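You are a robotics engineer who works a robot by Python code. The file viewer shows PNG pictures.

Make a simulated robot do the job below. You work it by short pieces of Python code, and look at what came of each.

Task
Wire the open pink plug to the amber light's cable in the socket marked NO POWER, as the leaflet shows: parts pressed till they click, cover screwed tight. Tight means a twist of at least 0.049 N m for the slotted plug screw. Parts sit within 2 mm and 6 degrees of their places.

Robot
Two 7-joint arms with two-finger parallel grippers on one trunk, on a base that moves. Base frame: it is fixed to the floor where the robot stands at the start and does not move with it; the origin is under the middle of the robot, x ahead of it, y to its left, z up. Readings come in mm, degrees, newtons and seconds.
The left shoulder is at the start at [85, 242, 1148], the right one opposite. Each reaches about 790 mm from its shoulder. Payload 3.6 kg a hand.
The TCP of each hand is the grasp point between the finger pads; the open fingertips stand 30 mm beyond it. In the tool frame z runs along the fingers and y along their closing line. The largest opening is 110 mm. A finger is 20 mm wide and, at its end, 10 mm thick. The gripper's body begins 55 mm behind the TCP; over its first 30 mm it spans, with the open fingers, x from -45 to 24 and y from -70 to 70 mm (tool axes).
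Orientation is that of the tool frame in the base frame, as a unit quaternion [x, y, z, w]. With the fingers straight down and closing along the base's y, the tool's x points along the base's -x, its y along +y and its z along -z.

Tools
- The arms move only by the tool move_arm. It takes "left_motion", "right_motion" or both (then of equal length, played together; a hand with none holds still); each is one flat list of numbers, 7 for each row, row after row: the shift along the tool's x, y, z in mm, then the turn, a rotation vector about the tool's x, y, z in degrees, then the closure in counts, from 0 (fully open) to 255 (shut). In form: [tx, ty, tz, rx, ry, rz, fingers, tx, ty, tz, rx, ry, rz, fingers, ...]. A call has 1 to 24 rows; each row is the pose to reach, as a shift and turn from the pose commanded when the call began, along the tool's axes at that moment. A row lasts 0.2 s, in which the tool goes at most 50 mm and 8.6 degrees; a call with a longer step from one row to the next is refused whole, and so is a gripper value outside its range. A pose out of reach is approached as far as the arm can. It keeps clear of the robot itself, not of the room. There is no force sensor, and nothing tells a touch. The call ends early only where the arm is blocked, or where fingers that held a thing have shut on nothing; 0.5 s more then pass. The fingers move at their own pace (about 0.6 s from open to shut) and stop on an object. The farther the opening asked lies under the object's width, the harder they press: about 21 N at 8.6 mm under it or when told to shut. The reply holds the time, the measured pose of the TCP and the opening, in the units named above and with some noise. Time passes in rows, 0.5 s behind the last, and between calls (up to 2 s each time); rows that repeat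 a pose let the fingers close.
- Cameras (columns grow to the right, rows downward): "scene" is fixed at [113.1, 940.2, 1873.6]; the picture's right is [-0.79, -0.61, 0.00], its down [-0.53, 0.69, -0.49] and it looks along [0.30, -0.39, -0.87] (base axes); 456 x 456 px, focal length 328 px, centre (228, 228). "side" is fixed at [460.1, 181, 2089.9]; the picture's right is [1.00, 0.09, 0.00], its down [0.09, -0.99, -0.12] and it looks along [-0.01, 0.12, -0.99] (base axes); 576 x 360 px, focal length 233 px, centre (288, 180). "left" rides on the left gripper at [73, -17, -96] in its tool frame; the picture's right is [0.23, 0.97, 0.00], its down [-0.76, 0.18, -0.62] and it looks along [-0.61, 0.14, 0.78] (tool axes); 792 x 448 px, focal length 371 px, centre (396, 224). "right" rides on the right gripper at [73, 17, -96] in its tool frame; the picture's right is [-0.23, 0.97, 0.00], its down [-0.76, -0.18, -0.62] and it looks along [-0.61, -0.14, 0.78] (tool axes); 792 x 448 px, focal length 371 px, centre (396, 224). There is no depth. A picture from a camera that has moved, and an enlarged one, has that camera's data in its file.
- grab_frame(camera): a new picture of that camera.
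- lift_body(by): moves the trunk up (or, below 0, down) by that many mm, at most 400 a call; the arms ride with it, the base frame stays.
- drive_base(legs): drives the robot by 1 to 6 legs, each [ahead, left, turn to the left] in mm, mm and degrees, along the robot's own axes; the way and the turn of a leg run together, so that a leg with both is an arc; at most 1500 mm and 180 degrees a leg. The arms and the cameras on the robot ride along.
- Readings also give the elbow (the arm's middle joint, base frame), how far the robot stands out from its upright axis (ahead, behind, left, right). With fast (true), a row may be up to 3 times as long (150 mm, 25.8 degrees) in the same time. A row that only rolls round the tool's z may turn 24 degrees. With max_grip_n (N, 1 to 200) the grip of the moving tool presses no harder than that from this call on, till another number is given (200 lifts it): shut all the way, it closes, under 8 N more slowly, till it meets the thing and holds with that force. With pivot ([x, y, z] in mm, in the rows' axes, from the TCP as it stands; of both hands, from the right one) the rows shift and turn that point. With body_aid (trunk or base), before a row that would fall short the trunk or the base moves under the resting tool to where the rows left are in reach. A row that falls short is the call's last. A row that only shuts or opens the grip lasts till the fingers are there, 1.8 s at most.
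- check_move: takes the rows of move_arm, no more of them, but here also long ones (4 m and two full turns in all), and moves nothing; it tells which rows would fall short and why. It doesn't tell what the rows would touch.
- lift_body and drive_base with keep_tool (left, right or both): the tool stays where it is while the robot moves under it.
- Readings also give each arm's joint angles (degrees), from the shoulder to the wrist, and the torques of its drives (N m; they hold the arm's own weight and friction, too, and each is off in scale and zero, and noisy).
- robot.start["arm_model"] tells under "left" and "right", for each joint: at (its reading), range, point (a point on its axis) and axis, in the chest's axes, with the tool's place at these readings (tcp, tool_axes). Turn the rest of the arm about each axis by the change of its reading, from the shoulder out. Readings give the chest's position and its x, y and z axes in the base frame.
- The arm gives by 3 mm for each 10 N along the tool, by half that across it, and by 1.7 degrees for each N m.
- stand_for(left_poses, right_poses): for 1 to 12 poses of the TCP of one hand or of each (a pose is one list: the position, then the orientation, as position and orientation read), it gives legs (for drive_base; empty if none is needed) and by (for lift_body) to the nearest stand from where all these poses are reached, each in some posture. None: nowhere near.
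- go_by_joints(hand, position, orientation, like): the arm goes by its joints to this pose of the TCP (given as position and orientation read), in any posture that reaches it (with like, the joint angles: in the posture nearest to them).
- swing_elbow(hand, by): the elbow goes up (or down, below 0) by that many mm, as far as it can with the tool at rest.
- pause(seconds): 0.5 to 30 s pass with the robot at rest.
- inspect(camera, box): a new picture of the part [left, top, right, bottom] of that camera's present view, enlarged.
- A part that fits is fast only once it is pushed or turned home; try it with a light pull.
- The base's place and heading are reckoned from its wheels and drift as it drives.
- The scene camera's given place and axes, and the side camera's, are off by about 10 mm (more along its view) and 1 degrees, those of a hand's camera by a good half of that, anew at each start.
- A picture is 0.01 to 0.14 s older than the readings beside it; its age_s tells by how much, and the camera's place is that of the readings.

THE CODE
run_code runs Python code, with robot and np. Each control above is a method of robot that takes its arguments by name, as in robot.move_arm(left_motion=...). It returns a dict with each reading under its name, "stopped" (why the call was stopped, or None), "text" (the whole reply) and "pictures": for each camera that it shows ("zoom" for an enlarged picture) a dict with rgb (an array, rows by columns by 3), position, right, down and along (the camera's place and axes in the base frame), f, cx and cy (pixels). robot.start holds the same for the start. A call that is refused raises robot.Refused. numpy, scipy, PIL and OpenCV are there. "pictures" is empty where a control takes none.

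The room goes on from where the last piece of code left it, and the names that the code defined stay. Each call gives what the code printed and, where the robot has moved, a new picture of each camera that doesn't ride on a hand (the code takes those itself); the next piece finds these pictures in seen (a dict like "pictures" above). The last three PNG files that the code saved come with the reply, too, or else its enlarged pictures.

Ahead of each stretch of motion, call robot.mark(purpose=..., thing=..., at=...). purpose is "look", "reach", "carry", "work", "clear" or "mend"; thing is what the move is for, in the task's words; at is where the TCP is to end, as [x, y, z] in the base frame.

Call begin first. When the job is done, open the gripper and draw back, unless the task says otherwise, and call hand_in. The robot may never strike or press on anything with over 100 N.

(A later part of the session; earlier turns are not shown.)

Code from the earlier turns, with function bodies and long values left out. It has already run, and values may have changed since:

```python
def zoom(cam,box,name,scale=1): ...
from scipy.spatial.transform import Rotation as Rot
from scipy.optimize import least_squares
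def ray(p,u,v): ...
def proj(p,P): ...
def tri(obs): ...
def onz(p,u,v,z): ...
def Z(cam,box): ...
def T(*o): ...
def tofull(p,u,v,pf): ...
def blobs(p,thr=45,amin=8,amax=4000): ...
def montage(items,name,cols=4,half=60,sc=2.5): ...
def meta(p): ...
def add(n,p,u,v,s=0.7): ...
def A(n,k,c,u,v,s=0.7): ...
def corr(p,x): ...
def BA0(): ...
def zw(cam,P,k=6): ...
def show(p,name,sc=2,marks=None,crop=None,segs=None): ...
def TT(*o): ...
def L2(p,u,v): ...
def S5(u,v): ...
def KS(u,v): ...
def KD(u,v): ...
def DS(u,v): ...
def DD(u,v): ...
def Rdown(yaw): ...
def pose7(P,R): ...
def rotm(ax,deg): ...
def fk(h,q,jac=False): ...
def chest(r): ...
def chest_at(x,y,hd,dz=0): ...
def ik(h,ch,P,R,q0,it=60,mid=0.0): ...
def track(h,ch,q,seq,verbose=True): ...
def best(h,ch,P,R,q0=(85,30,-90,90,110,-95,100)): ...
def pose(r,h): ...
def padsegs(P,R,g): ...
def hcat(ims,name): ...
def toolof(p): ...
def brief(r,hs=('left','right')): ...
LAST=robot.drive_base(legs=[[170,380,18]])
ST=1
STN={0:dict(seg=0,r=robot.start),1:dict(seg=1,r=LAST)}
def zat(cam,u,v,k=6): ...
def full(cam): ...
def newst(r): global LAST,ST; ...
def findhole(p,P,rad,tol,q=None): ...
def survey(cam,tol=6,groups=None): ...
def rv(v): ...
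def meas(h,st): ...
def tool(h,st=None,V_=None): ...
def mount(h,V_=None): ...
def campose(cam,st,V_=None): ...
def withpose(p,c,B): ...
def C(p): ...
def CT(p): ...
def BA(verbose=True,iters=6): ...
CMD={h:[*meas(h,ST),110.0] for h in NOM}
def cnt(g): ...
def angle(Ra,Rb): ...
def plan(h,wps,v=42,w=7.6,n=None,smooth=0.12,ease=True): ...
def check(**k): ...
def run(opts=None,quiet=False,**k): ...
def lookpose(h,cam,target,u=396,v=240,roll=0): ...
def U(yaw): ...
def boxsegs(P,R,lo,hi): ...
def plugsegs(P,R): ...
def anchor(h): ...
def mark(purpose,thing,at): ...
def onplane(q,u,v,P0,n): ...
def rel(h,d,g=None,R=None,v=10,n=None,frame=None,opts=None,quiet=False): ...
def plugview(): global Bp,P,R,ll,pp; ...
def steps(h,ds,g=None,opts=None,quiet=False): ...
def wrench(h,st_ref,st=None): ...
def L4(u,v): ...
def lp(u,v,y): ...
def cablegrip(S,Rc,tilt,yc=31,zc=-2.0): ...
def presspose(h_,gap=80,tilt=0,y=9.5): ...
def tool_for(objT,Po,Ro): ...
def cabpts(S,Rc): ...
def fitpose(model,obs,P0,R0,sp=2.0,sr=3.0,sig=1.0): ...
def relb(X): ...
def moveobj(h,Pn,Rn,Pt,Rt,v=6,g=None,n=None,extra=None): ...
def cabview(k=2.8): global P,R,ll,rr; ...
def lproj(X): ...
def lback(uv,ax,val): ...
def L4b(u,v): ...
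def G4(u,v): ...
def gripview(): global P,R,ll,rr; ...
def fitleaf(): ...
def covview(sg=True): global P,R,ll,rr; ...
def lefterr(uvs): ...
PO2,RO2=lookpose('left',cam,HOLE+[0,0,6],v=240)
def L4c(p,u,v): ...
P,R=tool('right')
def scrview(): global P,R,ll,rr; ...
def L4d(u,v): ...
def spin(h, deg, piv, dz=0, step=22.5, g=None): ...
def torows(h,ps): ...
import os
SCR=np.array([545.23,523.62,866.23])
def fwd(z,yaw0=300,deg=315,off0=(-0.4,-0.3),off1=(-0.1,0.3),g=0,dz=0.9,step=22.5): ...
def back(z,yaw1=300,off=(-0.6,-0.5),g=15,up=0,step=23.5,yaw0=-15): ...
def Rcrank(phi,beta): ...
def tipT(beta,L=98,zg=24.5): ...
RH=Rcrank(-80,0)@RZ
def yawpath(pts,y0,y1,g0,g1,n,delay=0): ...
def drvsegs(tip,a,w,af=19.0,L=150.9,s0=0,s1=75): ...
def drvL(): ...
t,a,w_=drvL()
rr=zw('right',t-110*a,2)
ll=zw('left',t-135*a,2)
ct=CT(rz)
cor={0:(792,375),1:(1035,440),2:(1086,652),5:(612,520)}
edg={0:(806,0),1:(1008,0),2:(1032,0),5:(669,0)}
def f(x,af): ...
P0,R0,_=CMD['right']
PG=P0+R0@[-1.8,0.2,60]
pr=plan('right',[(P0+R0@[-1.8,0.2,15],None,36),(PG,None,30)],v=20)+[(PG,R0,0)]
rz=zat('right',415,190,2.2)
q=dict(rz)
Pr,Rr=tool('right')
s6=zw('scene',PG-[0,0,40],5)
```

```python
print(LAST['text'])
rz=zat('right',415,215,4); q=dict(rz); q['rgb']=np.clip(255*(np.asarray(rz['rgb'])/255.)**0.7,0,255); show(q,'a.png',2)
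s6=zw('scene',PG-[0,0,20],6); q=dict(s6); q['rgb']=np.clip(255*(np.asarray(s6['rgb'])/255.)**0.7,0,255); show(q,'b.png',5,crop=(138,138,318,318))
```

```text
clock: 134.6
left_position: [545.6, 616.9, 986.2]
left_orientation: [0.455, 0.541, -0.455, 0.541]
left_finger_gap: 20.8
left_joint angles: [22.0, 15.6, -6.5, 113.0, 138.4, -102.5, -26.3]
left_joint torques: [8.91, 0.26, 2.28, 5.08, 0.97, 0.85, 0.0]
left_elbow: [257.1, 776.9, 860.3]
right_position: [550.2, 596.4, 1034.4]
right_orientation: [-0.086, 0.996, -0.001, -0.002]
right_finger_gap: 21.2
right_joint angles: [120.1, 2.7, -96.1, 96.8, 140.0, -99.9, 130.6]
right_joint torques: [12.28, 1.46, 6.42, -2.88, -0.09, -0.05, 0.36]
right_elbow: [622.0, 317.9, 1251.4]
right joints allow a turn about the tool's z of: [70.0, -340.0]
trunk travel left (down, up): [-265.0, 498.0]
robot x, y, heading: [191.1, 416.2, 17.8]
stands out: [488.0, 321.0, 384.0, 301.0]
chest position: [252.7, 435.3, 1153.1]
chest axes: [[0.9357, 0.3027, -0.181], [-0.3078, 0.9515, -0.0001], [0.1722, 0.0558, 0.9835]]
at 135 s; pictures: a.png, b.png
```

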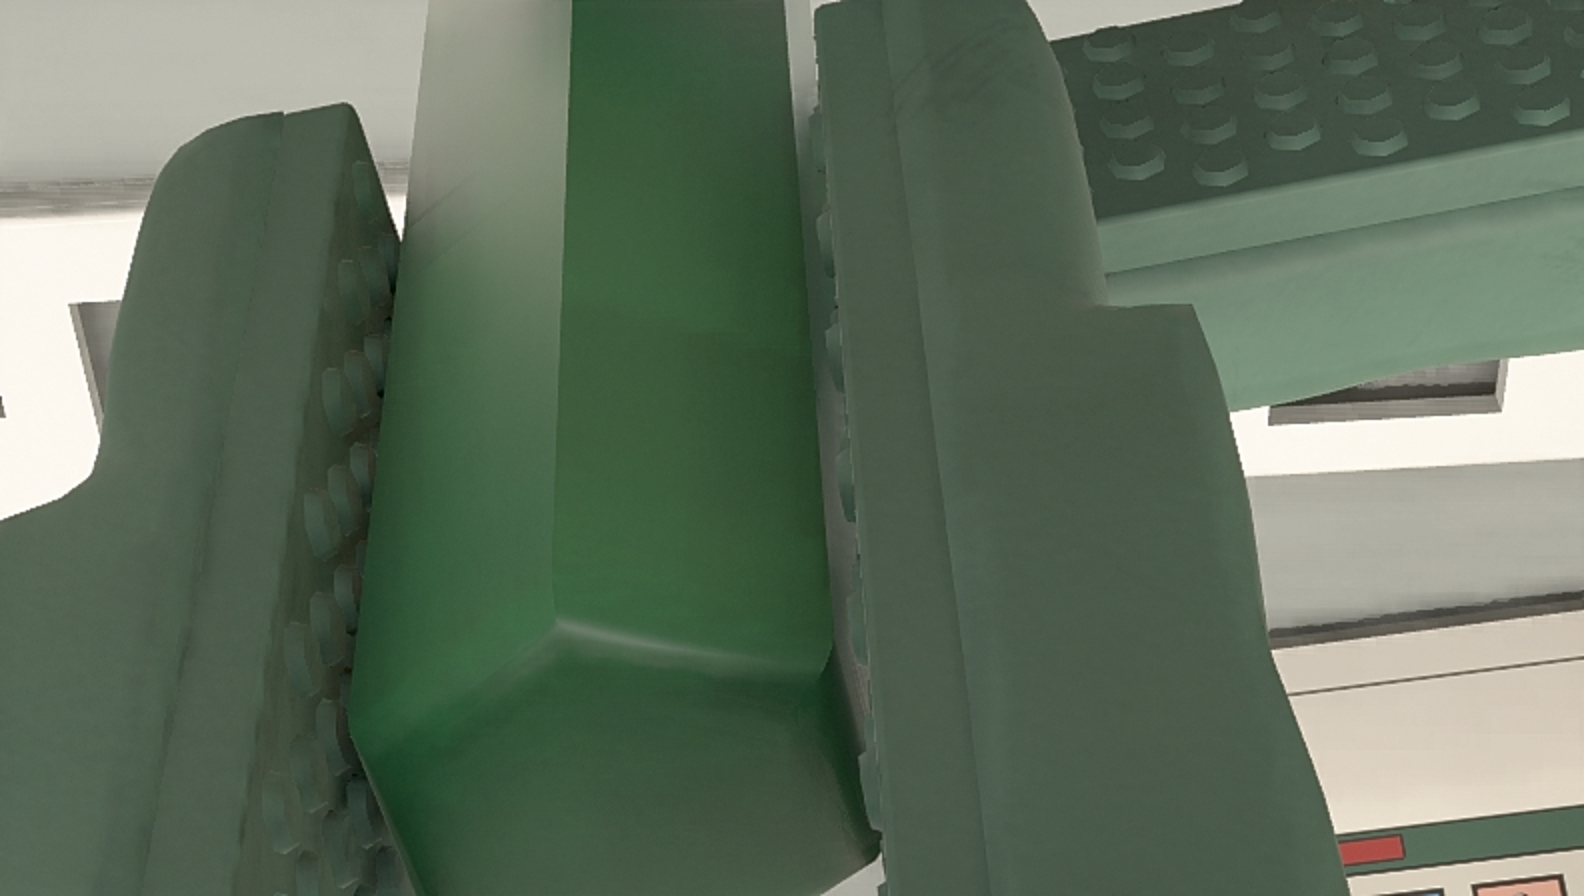

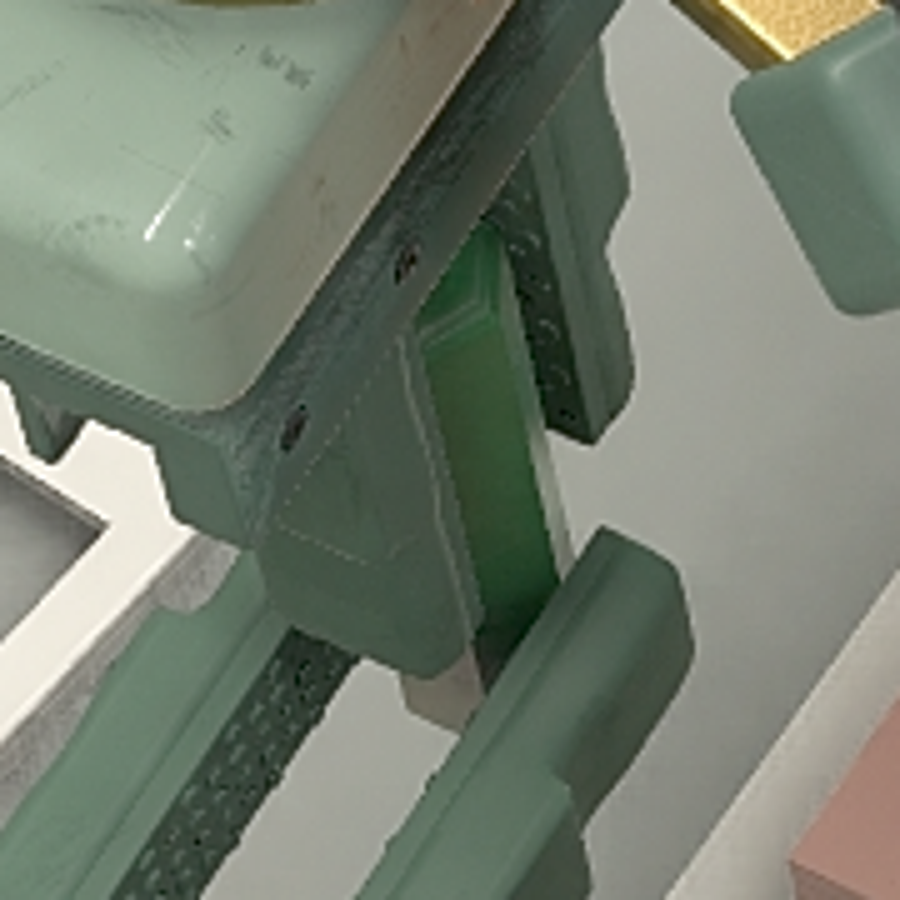

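```python
HAND=dict(left=list(CMD['left']),right=list(CMD['right']),pl=tool('left'),pr=tool('right'))
q0=np.array(LAST['left_joint angles'])
for az in (105,120,132):
  for D,hz in ((250,62),(300,75)):
    cam=SCR+[D*np.cos(np.radians(az)),D*np.sin(np.radians(az)),hz]
    Pq,Rq=lookpose('left',cam,SCR,v=330)
    m,j,q,el=best('left',chest(LAST),Pq,Rq,q0)
    print(az,D,Pq.round(0),Rq[:,2].round(2),'tips',(Pq+Rq@[10,40,31]).round(0),(Pq+Rq@[10,-40,31]).round(0),round(m,1),j,q.round(0),el.round(0),round(angle(Rq,RH)))
t_,B_=mount('left'); d=B_.T@(RO2.T@(SCR-PO2)-t_); print(396+371*d[0]/d[2],224+371*d[1]/d[2])
```

```text
105 250 [505. 658. 865.] [ 0.09 -0.35 -0.93] tips [548. 658. 836.] [468. 655. 829.] 15.7 4 [  53.   48.  -58.  128.  102. -100.   -7.] [286. 926. 992.] 70
105 300 [492. 706. 878.] [ 0.09 -0.35 -0.93] tips [535. 707. 848.] [455. 703. 842.] 14.9 4 [  49.   56.  -50.  129.  108. -100.  -14.] [ 248.  947. 1011.] 70
120 250 [472. 643. 865.] [ 0.18 -0.31 -0.93] tips [513. 654. 836.] [437. 630. 829.] 5.1 4 [  46.   50.  -57.  139.   92. -102.   15.] [264. 926. 980.] 70
120 300 [447. 687. 878.] [ 0.18 -0.31 -0.93] tips [488. 698. 848.] [412. 674. 842.] 1.2 4 [ 38.  59. -45. 143.  97. -99.   7.] [ 212.  947. 1002.] 70
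132 250 [449. 625. 865.] [ 0.24 -0.27 -0.93] tips [487. 645. 836.] [417. 606. 829.] -8.0 4 [  48.   48.  -64.  144.   84. -103.   35.] [270. 922. 977.] 73
132 300 [415. 663. 878.] [ 0.24 -0.27 -0.93] tips [453. 682. 848.] [384. 643. 842.] -34.4 4 [ 67.  63. -83. 144.  84. -81.  24.] [ 249.  967. 1062.] 73
395.71597194096364 238.08094428381878
at 135 s; pictures: none, as the robot has not moved
```

```python
for az in (105,115,125):
  for D,hz in ((220,55),(260,65)):
    cam=SCR+[D*np.cos(np.radians(az)),D*np.sin(np.radians(az)),hz]
    Pq,Rq=lookpose('left',cam,SCR,v=75)
    m,j,q,el=best('left',chest(LAST),Pq,Rq,q0)
    print(az,D,Pq.round(0),Rq[:,2].round(2),'tips',(Pq+Rq@[10,25,31]).round(0),(Pq+Rq@[10,-25,31]).round(0),round(m,1),j,q.round(0),el.round(0),round(angle(Rq,RH)))
```

```text
105 220 [517. 615. 938.] [ 0.22 -0.83 -0.52] tips [549. 598. 918.] [501. 591. 909.] 16.2 4 [ 27.  39. -25. 128. 115. -88. -29.] [233. 878. 918.] 34
105 260 [507. 654. 948.] [ 0.22 -0.83 -0.52] tips [539. 637. 928.] [490. 630. 919.] 16.8 4 [ 25.  45. -19. 127. 123. -89. -33.] [212. 900. 937.] 34
115 220 [502. 609. 938.] [ 0.36 -0.78 -0.52] tips [536. 598. 918.] [489. 582. 909.] 7.1 4 [ 18.  37. -20. 137. 102. -85. -20.] [200. 863. 902.] 35
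115 260 [485. 645. 948.] [ 0.36 -0.78 -0.52] tips [519. 634. 928.] [473. 619. 919.] 6.2 4 [ 14.  44. -11. 138. 111. -84. -25.] [171. 886. 923.] 35
125 220 [487. 600. 938.] [ 0.49 -0.7  -0.52] tips [523. 595. 918.] [480. 572. 909.] -4.7 4 [  9.  29. -14. 144.  91. -90. -12.] [172. 816. 873.] 40
125 260 [465. 632. 948.] [ 0.49 -0.7  -0.52] tips [500. 628. 928.] [457. 605. 919.] -14.5 4 [  7.  47. -11. 144.  97. -73. -20.] [141. 887. 930.] 40
at 135 s; pictures: none, as the robot has not moved
```

```python
PO3,RO3=lookpose('left',SCR+[232*np.cos(np.radians(108)),232*np.sin(np.radians(108)),58],SCR,v=75)
anchor('right'); anchor('left')
Pl0,Rl0,_=CMD['left']; Pr0,Rr0,_=CMD['right']
PHOV=SCR+[0,0,141+7]
n=15; pr=[(Pr0,Rr0,0)]; pl=[(Pl0,Rl0,44)]
sm=lambda x:(lambda y:y*y*(3-2*y))(np.clip(x,0,1))
w=Rot.from_matrix(RO3@Rl0.T).as_rotvec()
for i in range(1,n+1):
    Pq=Pr0+(PHOV-Pr0)*[sm(i/10),sm(i/10),sm((i-5)/10)]; pr.append((Pq,Rdown(10+122*i/n),0))
    s=sm((i-4)/10); pl.append((Pl0+(PO3-Pl0)*s,Rot.from_rotvec(w*s).as_matrix()@Rl0,44))
if check(left=pl,right=pr):
    mark('carry','screwdriver',PHOV)
    run(left=pl,right=pr); survey('right',5); survey('left',6); BA(False)
    def drvview():
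        global P,R,rr,ll
        P,R=tool('right'); print('tool',P-SCR)
        rr=zw('right',SCR+[0,0,4],6); show(rr,'a.png',4,crop=(246,104,546,364),marks=[SCR])
        ll=zw('left',SCR+[0,0,4],6); show(ll,'b.png',4,crop=(246,104,546,364),marks=[SCR])
    drvview()
```

```text
check: 16 rows every row is in reach
t 138.5 stopped None base [191.1, 416.2, 17.8] chest [252.9, 435.1, 1152.5]
  left [507.1 623.3 941. ] rpy [ 21.12 -56.44 -96.96] gap 43.9 q [19.2, 25.5, -9.9, 131.1, 117.3, -108.6, -19.4] tq [6.84, 2.71, 3.14, 4.12, 0.51, 0.83, 0.07]
  right [ 543.   523.2 1012.5] rpy [ -0.05   0.1  132.1 ] gap 21.2 q [95.0, 13.0, -74.2, 114.7, 140.6, -133.6, 36.4] tq [11.89, -0.46, 6.48, -0.17, -0.02, -0.06, 0.36]
   left meas-cmd [-0.6 -1.3 -0.3] rot [-0.02 -0.18 -0.11]
   right meas-cmd [-2.2  0.  -0.1] rot [ 0.04 -0.07  0.11]
survey right 72 b2F:2.3/1.08 p1L:1.8/1.14 p1R:1.7/1.14
survey left 72 b1L:1.6/1.06 b1R:1.6/1.02
cost 321.8
tool [ -0.877  -0.257 148.806]
at 139 s; pictures: scene, side, a.png, b.png
```

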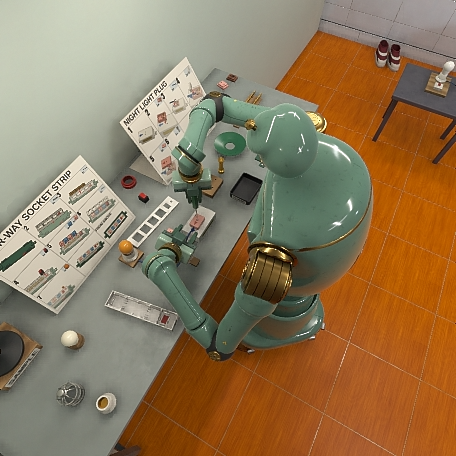

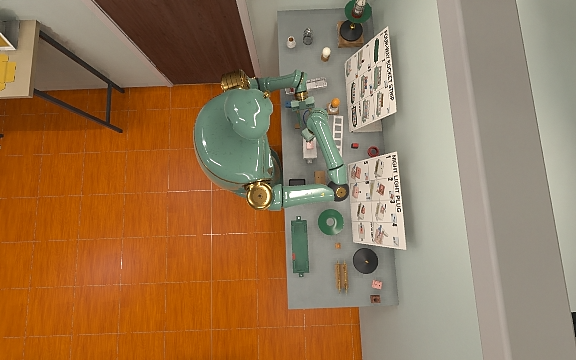

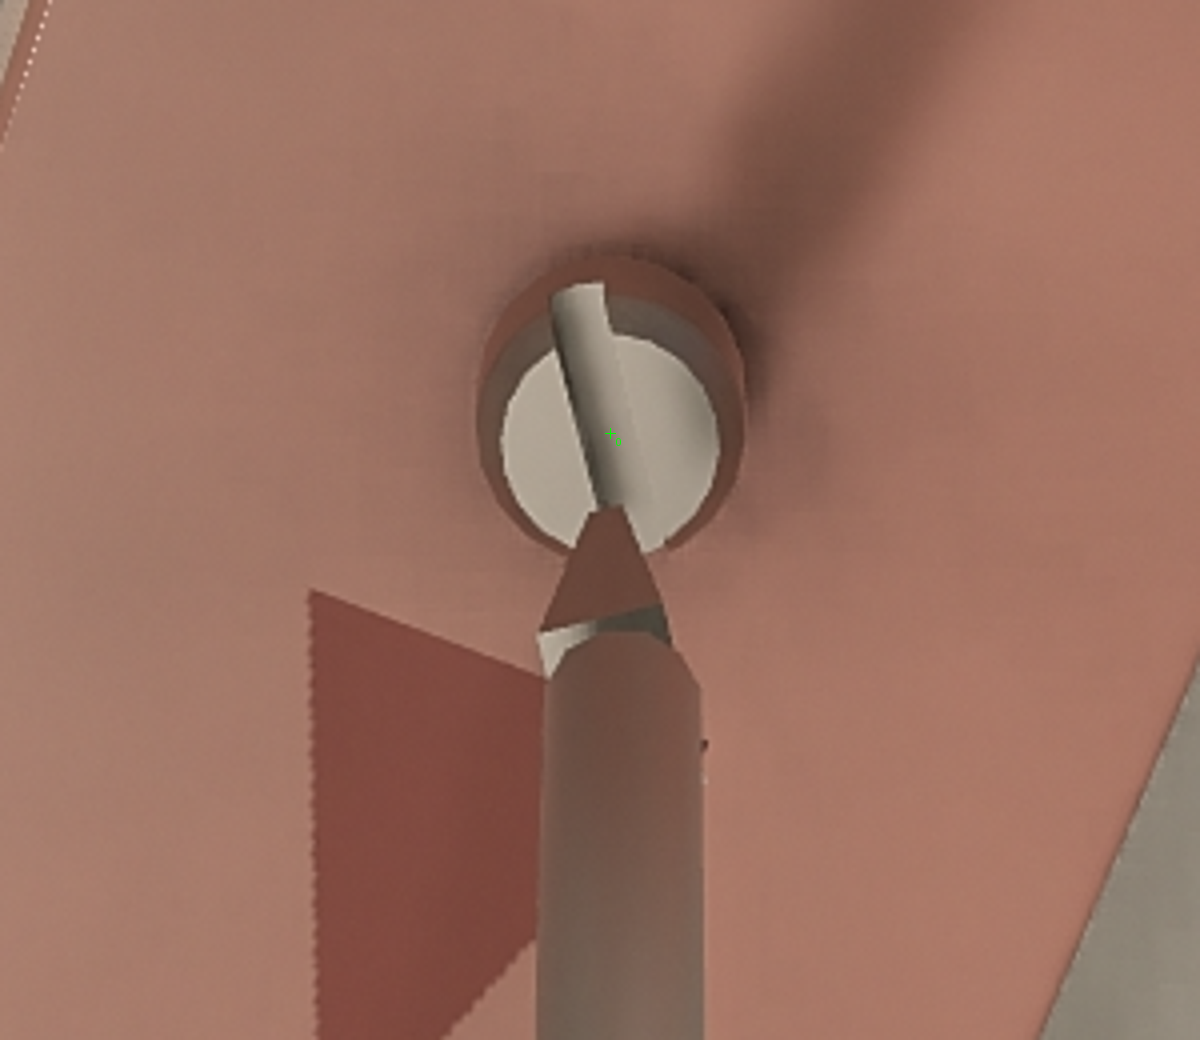

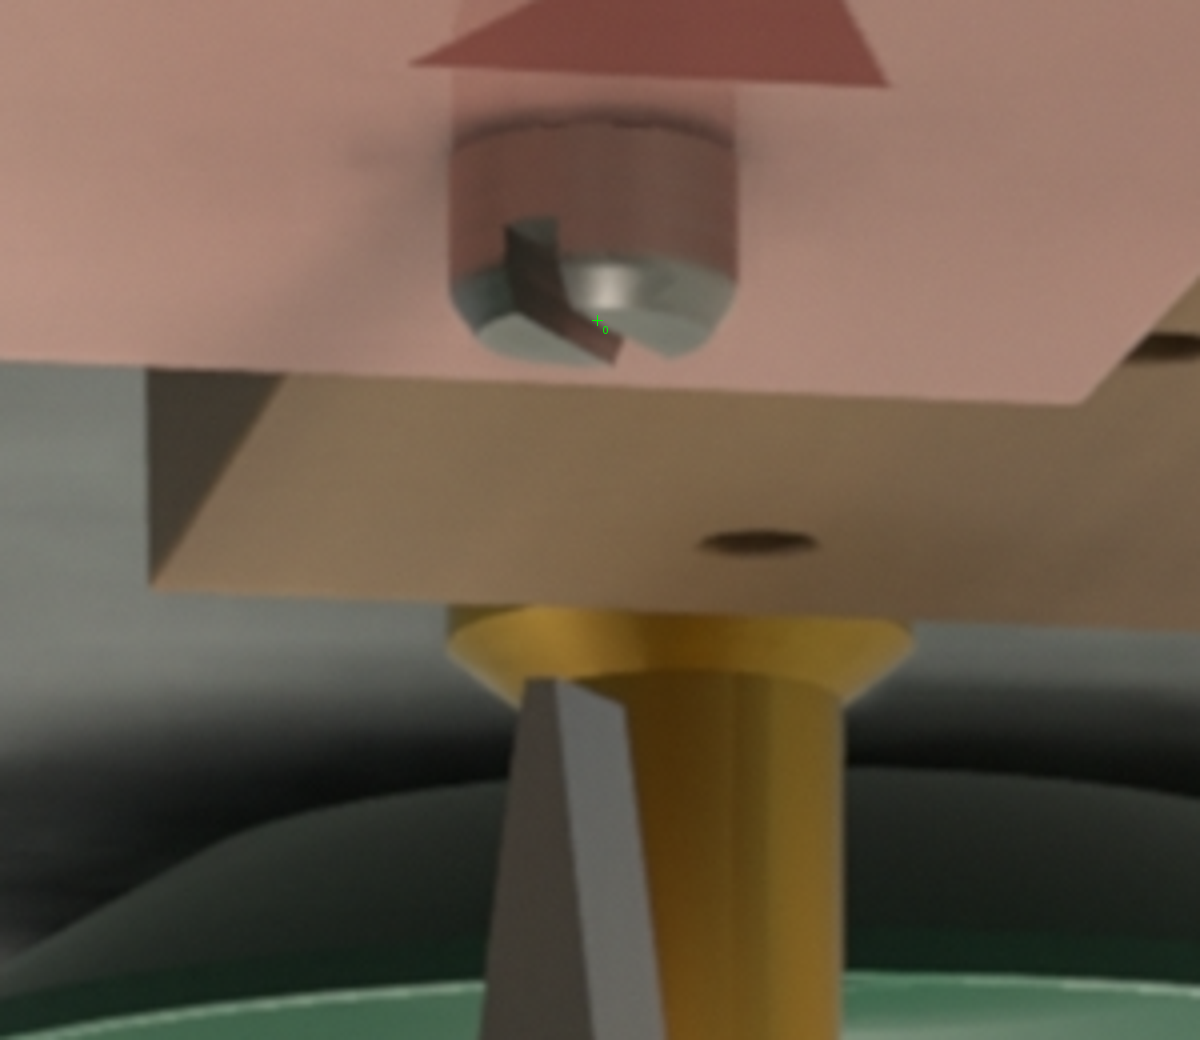

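```python
R4d=lambda u,v:(rr,246+u/4,104+v/4)
E,_e=TT(R4d(606,508),L4d(609,707)); H_,_h=TT(R4d(610,441),L4d(593,335)); print(_e,_h)
print('edge in tool',R.T@(E-P),'head in tool',R.T@(H_-P),H_)
N_=onplane(C(ll),246+543/4,104+680/4,E,R[:,1]) if True else None
print('near edge',R.T@(N_-P))
e=onz(C(rr),246+553/4,104+348/4,H_[2])-onz(C(rr),246+597/4,104+505/4,H_[2]); print('slot',np.degrees(np.arctan2(e[1],e[0]))%180)
e=onz(CT(rr),246+662/4,104+603/4,132)-onz(CT(rr),246+539/4,104+633/4,132); print('blade in tool',np.degrees(np.arctan2(e[0],e[1])),np.linalg.norm(e))
print(CMD['right'][0]-P)
```

```text
[0.01 0.01] [0.06 0.06]
edge in tool [  1.664  -0.332 139.785] head in tool [  0.49   -0.491 148.447] [545.15 523.68 864.71]
near edge [ -2.35   -0.332 139.677]
slot 134.40473050271208
blade in tool 0.6130723660169152 3.2030454135932045
[ 0.877  0.257 -0.806]
at 139 s; pictures: none, as the robot has not moved
```

```python
BL=np.array([-0.34,-0.33,139.75])
tg=CMD['right'][0]+R@[0.5,-0.1,7.7]
mark('carry','screwdriver',tg)
run(right=plan('right',[(tg,Rdown(133),None)],v=4,n=2)); survey('right',5); survey('left',6); BA(False); drvview()
print(R.T@(SCR+[0,0,.3]-P)-BL, wrench('right',[72]))
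```

```text
t 139.4 stopped None base [191.1, 416.2, 17.8] chest [252.9, 435.4, 1152.5]
  right [ 543.6  522.7 1005.4] rpy [  0.     0.   132.97] gap 21.2 q [93.7, 13.2, -74.3, 114.9, 139.4, -133.7, 35.2] tq [12.19, -0.64, 6.48, 0.18, 0.03, -0.03, 0.44]
   right meas-cmd [-0.8 -0.8  1.2] rot [-0.01  0.06 -0.05]
survey right 73 b2F:0.4/1.08 p1L:0.4/1.15 p1R:0.4/1.15
survey left 73 b1L:1.4/1.05 b1R:1.3/1.03
cost 325.5
tool [ -0.065  -1.023 141.395]
[-0.355 -0.503  1.345] [-0.3 -0.3  0.6]
at 139 s; pictures: scene, side, a.png, b.png
```

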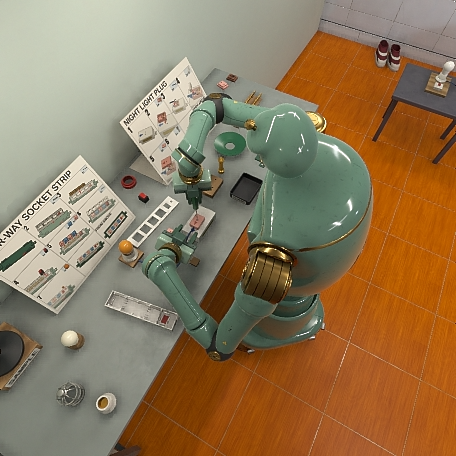

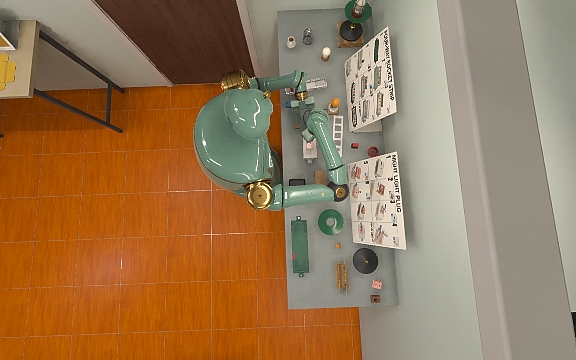

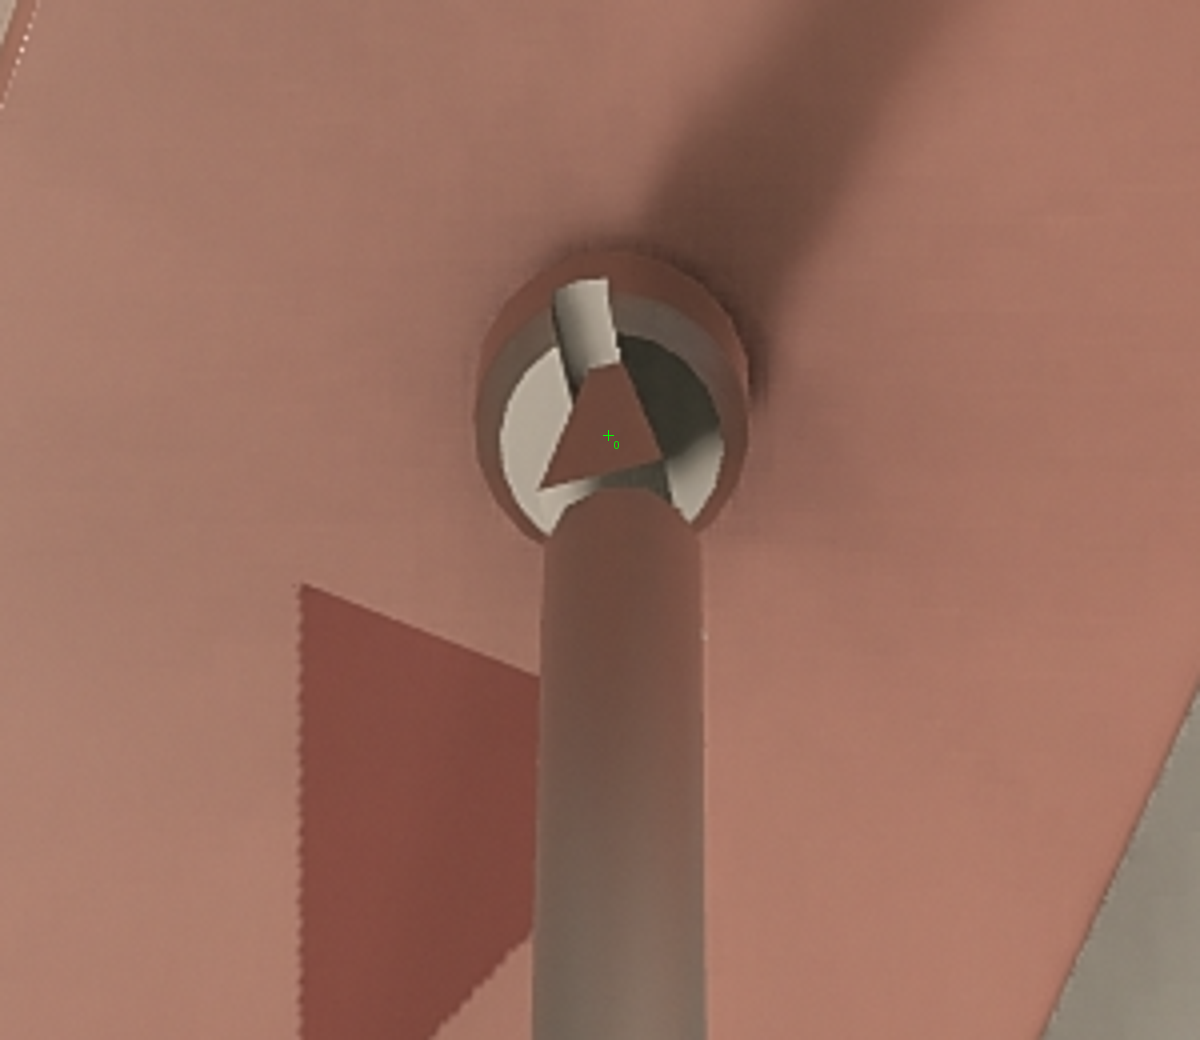

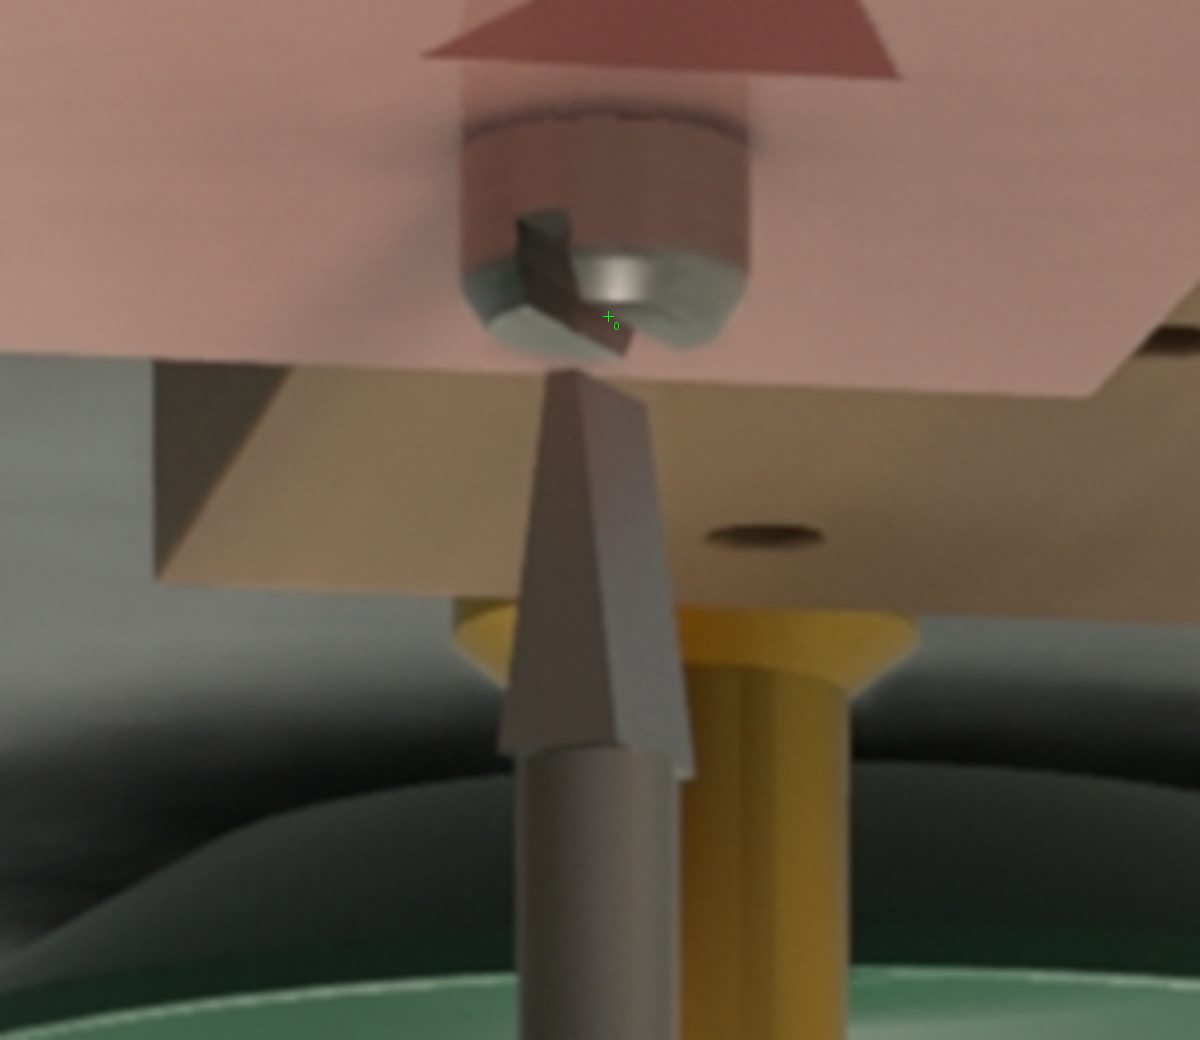

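```python
E,_e=TT(R4d(604,365),L4d(631,404)); H_,_h=TT(R4d(612,442),L4d(604,329))
d=R.T@(H_-E)+[2.0,0,0]; print(d)
tg=CMD['right'][0]+R@[d[0],d[1],0]
mark('work','slotted plug screw',tg-[0,0,4])
run(right=[(tg-[0,0,0.8],CMD['right'][1],0),(tg-[0,0,2.4],CMD['right'][1],0),(tg-[0,0,4],CMD['right'][1],0)]); survey('right',5); survey('left',6); BA(False); drvview()
print(R.T@(SCR+[0,0,.3]-P)-BL, wrench('right',[72,73]))
```

```text
[-0.405 -0.368  1.23 ]
t 140.3 stopped None base [191.1, 416.2, 17.8] chest [252.9, 435.3, 1152.5]
  right [ 544.3  523.2 1002. ] rpy [ -0.1   -0.05 132.87] gap 21.2 q [93.1, 13.2, -74.5, 115.1, 138.6, -133.5, 35.2] tq [11.24, -1.33, 5.94, -0.36, 0.09, -0.04, 0.31]
   right meas-cmd [-1.6 -1.2  1.6] rot [ 0.09 -0.03 -0.08]
survey right 74 b2F:1.0/1.08 p1L:1.0/1.15 p1R:0.9/1.15
survey left 74 b1L:1.2/0.87 b1R:1.2/1.00
cost 330.1
tool [ -0.618  -0.535 137.918]
[ 0.433 -0.195 -2.131] [-0.3  0.7 -2.3]
at 140 s; pictures: scene, side, a.png, b.png
```

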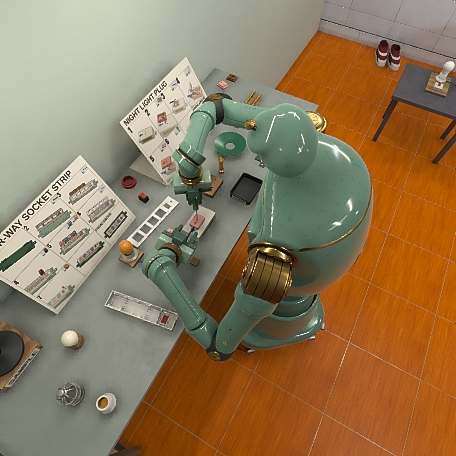

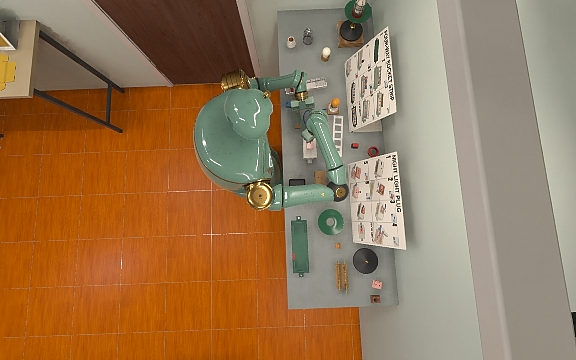

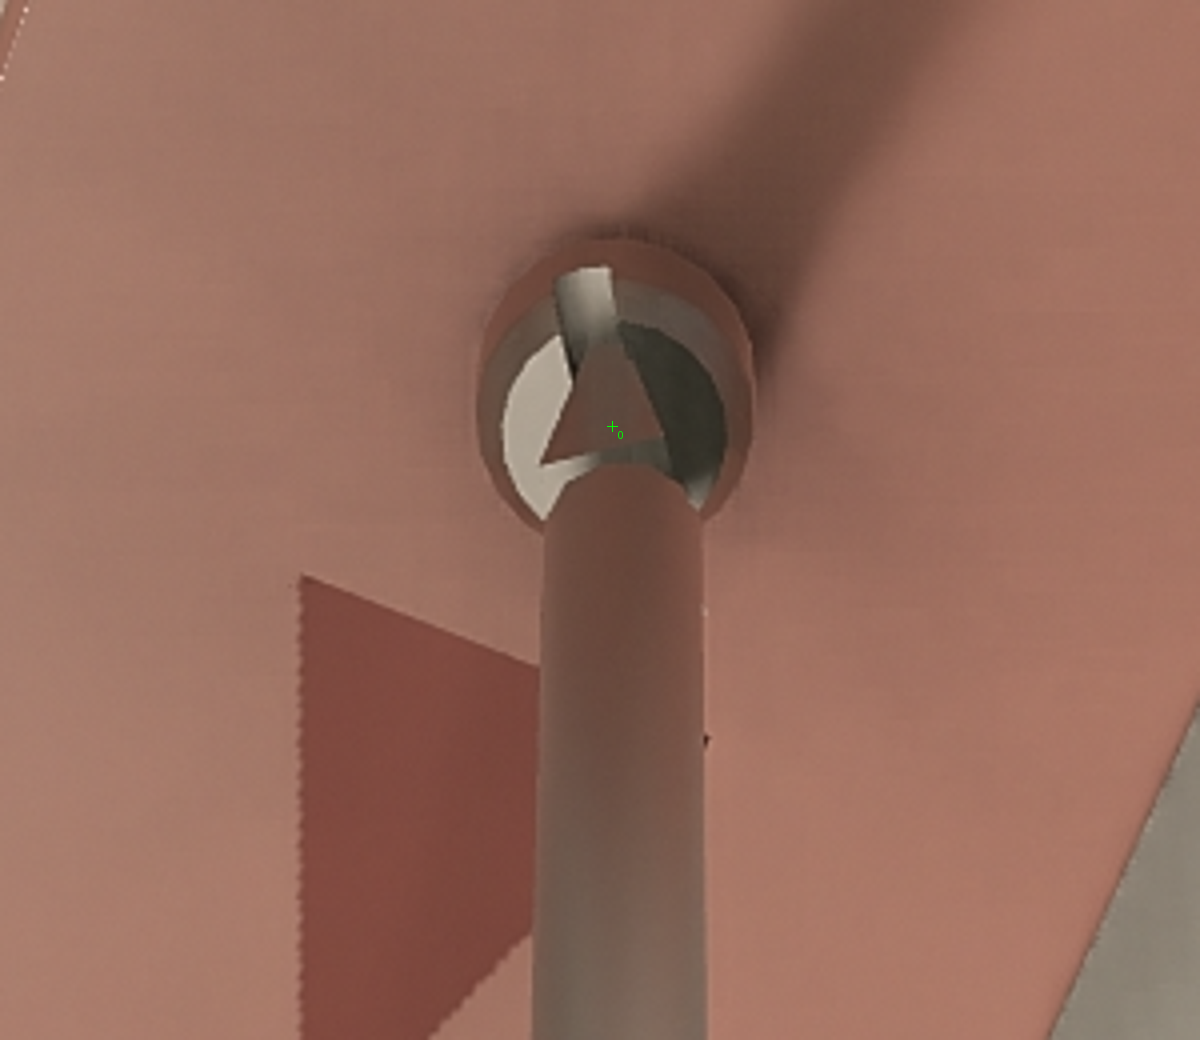

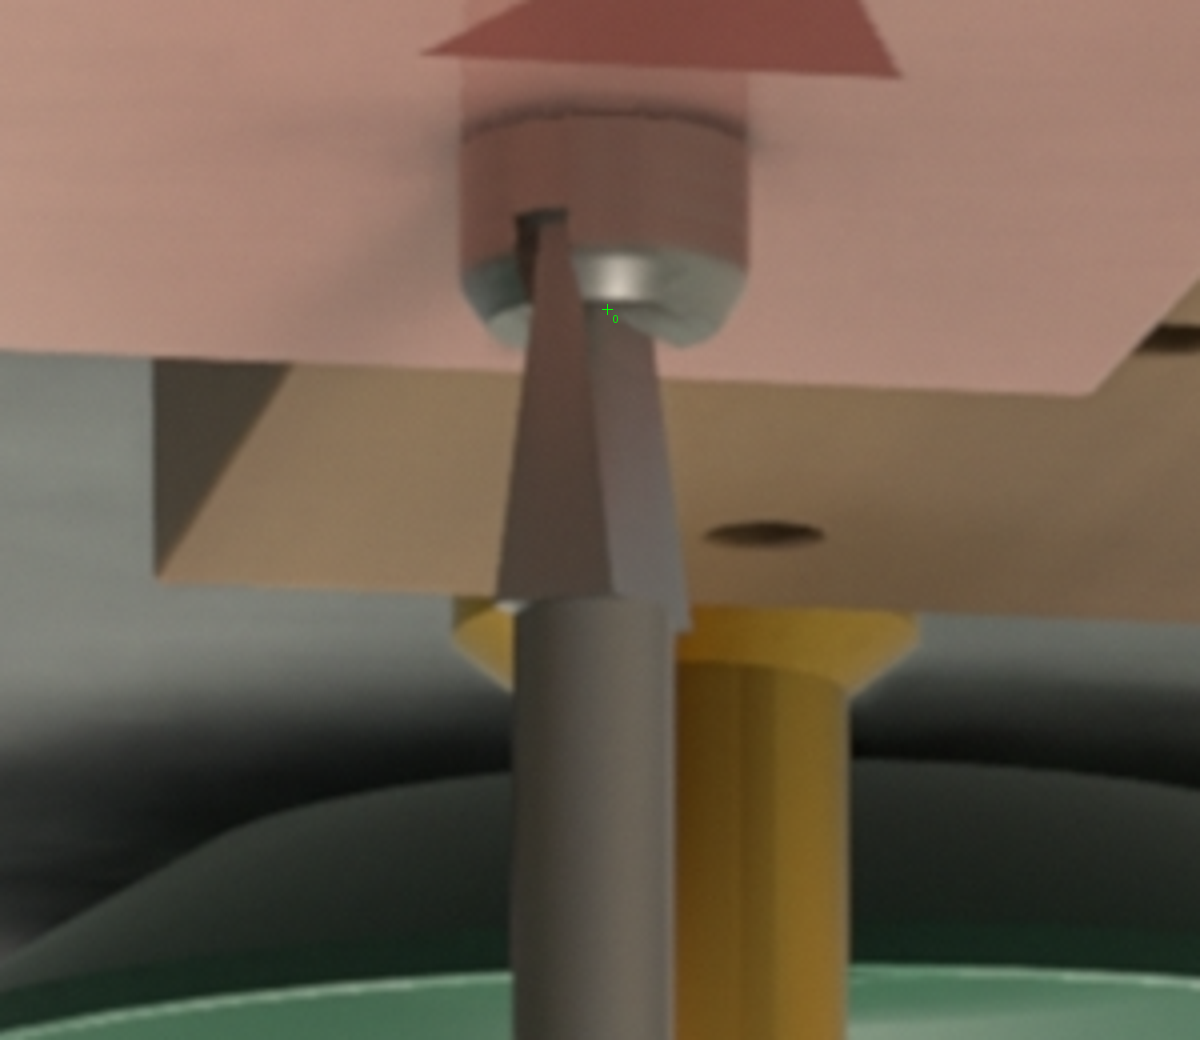

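```python
TQ=[]
def turn(deg,dz=0,dxy=(0,0),step=11.5):
    ps=spin('right',deg,[BL[0],BL[1],0],0,step=step); ps=[(p+[dxy[0],dxy[1],-dz],R_,g) for p,R_,g in ps]
    mark('work','slotted plug screw',ps[-1][0])
    run(right=ps); survey('right',5); survey('left',6); BA(False); drvview()
    TQ.append((ST,LAST['right_joint torques'][6]))
    print(R.T@(SCR+[0,0,.3]-P)-BL, wrench('right',[72,73]),TQ)
    hz=zat('right',415,190,2.2); q=dict(hz); q['rgb']=np.clip(255*(np.asarray(hz['rgb'])/255.)**0.7,0,255)
    show(q,'c.png',2,crop=(200,0,500,448),segs=drvsegs(P+R@[0,0,141],R[:,2],R[:,0]))
print([ (s,STN[s]['r']['right_joint torques'][6]) for s in range(54,75)])
turn(45,1.3,(0.25,-0.2))
```

```text
[(54, 0.31), (55, 0.4), (56, 0.36), (57, 0.35), (58, 0.31), (59, 0.32), (60, 0.41), (61, 0.38), (62, 0.38), (63, 0.42), (64, 0.27), (65, 0.43), (66, 0.41), (67, 0.35), (68, 0.44), (69, 0.34), (70, 0.34), (71, 0.36), (72, 0.36), (73, 0.44), (74, 0.31)]
t 141.5 stopped None base [191.1, 416.2, 17.8] chest [252.8, 435.1, 1152.7]
  right [ 544.4  522.8 1001.9] rpy [-0.08 -0.24 87.73] gap 21.2 q [100.6, 14.9, -81.7, 115.3, 134.5, -120.1, 71.8] tq [10.62, 0.28, 6.22, -0.57, 0.2, 0.11, 0.31]
   right meas-cmd [-0.8 -0.9  2.8] rot [ 0.35 -0.18 -0.23]
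survey right 75 b2F:0.6/1.12 b2N:0.6/1.16
survey left 75 b1L:1.1/0.85 b1R:1.1/1.01
cost 332.8
tool [ -0.735  -0.969 137.627]
[ 0.138  0.017 -2.418] [-0.6 -0.2 -2. ] [(75, 0.31)]
at 141 s; pictures: scene, side, a.png, b.png, c.png
```

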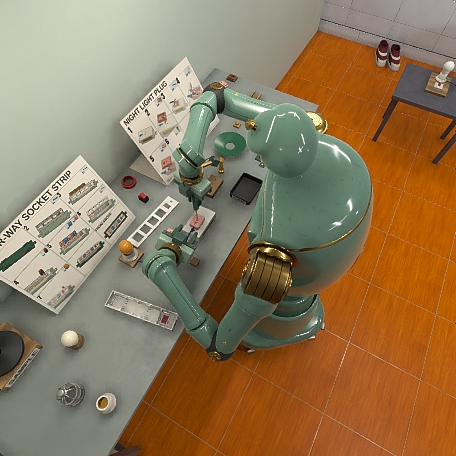

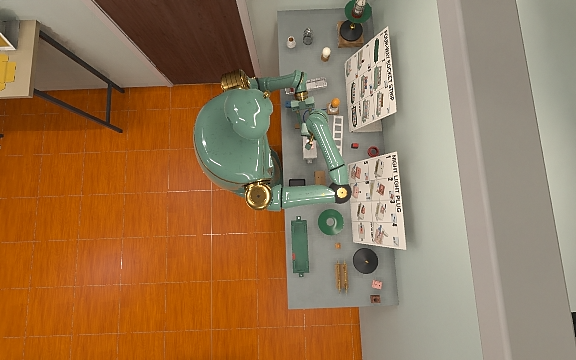

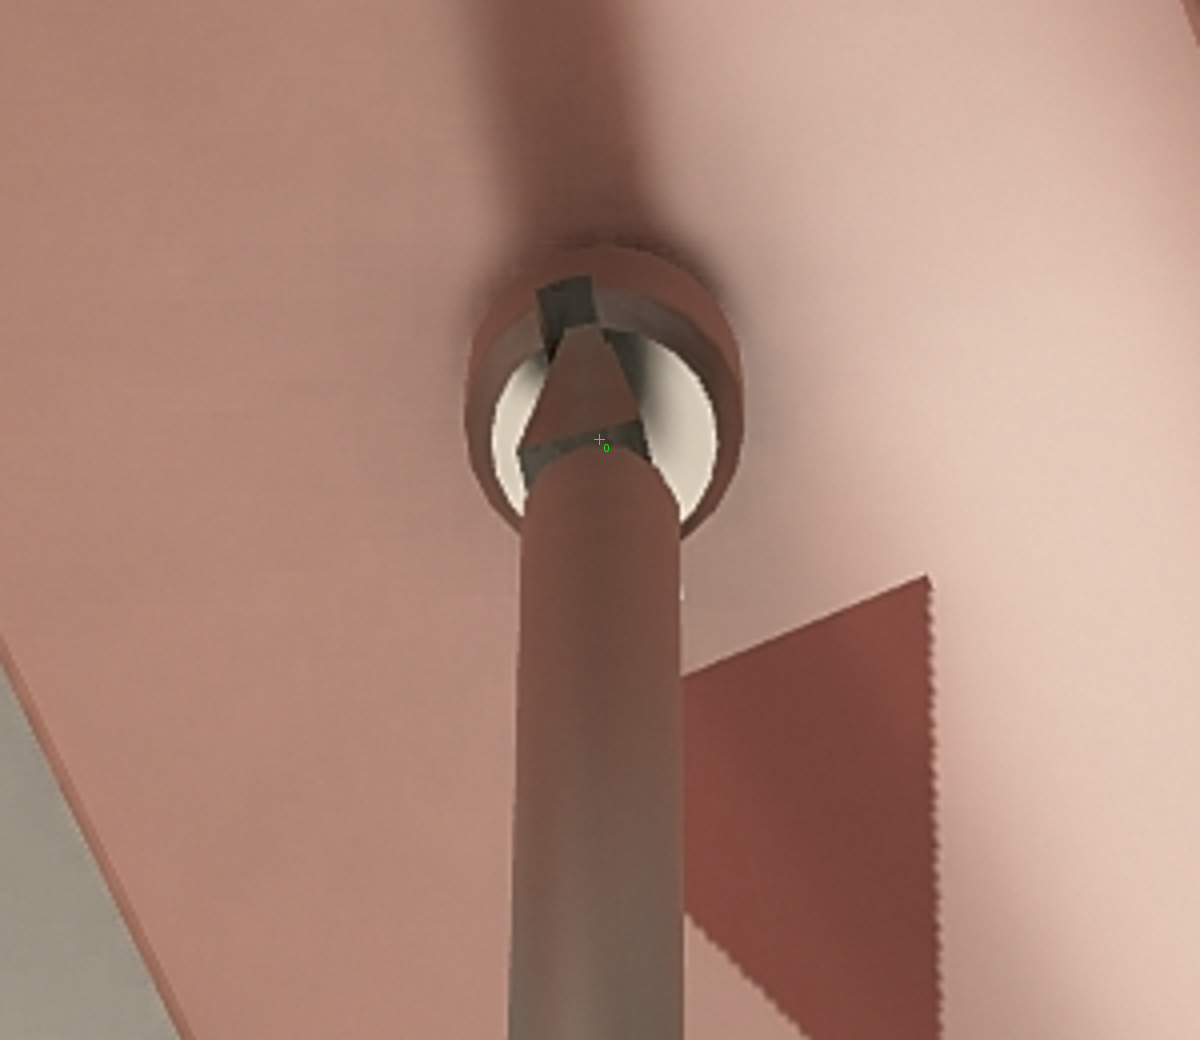

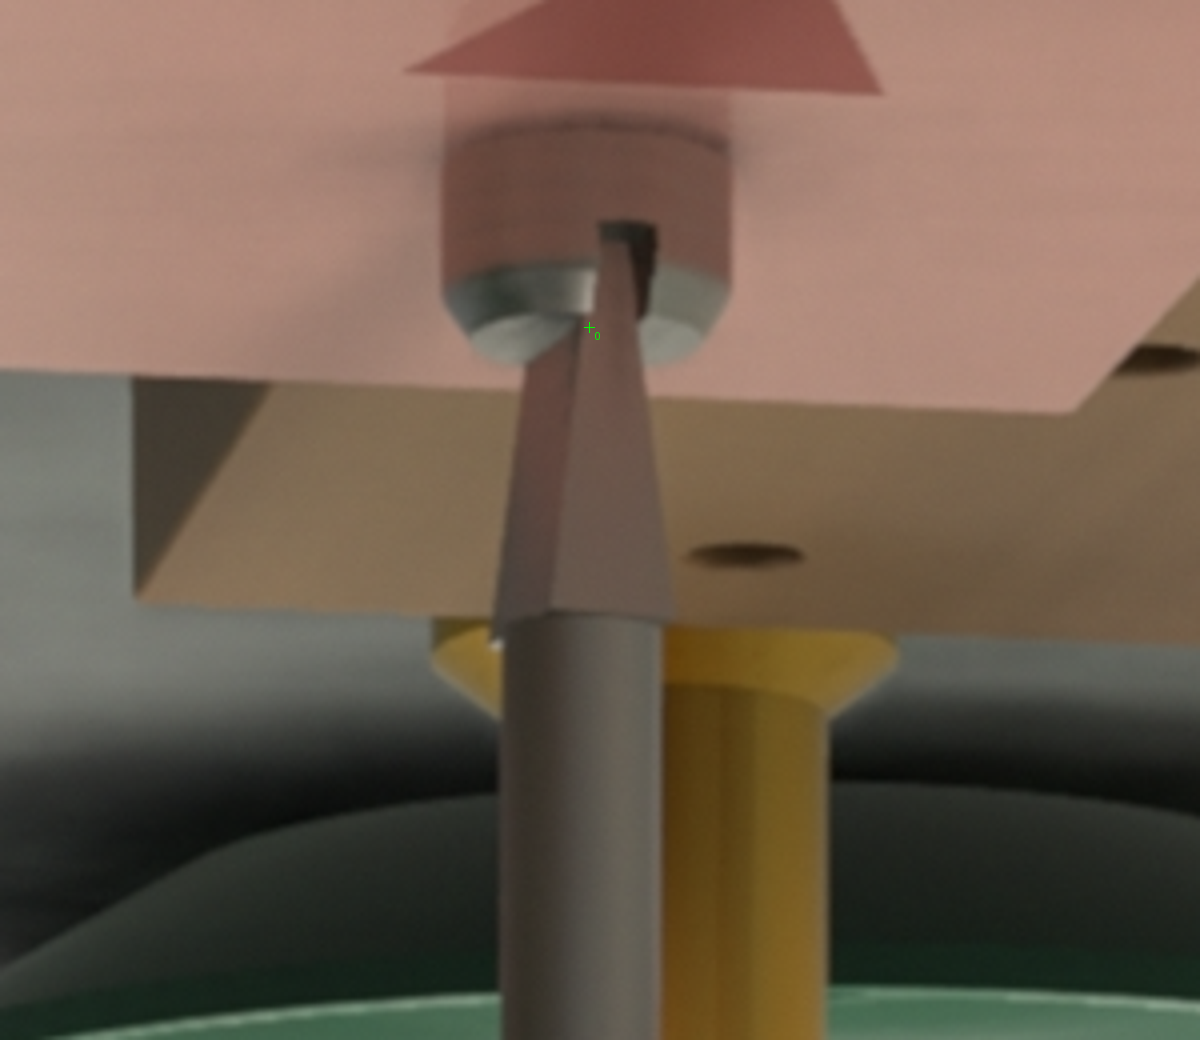

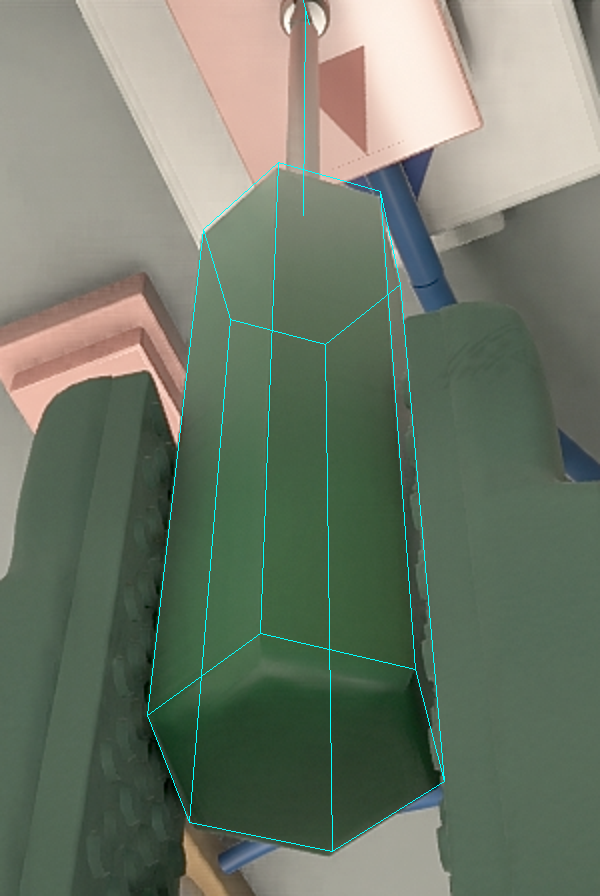

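```python
turn(40,0.8,(0.2,0.1),step=10)
```

```text
t 142.6 stopped None base [191.1, 416.2, 17.8] chest [252.5, 435.2, 1153.2]
  right [ 543.9  523.8 1002. ] rpy [-0.35 -0.22 48.01] gap 21.2 q [108.1, 15.1, -89.0, 115.0, 132.8, -109.2, 105.2] tq [10.17, 0.16, 5.15, -0.92, 0.36, 0.11, 0.39]
   right meas-cmd [-1.9 -0.3  2.8] rot [-0.04 -0.35 -0.07]
survey right 76 b1L:0.6/1.15 b1R:0.6/1.15 b2F:0.6/1.14 b2N:0.5/1.17 blkF:0.6/1.16
survey left 76 b1L:1.2/0.87 b1R:1.2/0.80
cost 337.4
tool [ -1.195   0.3   137.589]
[ 0.253 -0.098 -2.457] [-0.7 -0.4 -4.4] [(75, 0.31), (76, 0.39)]
at 143 s; pictures: scene, side, a.png, b.png, c.png
```

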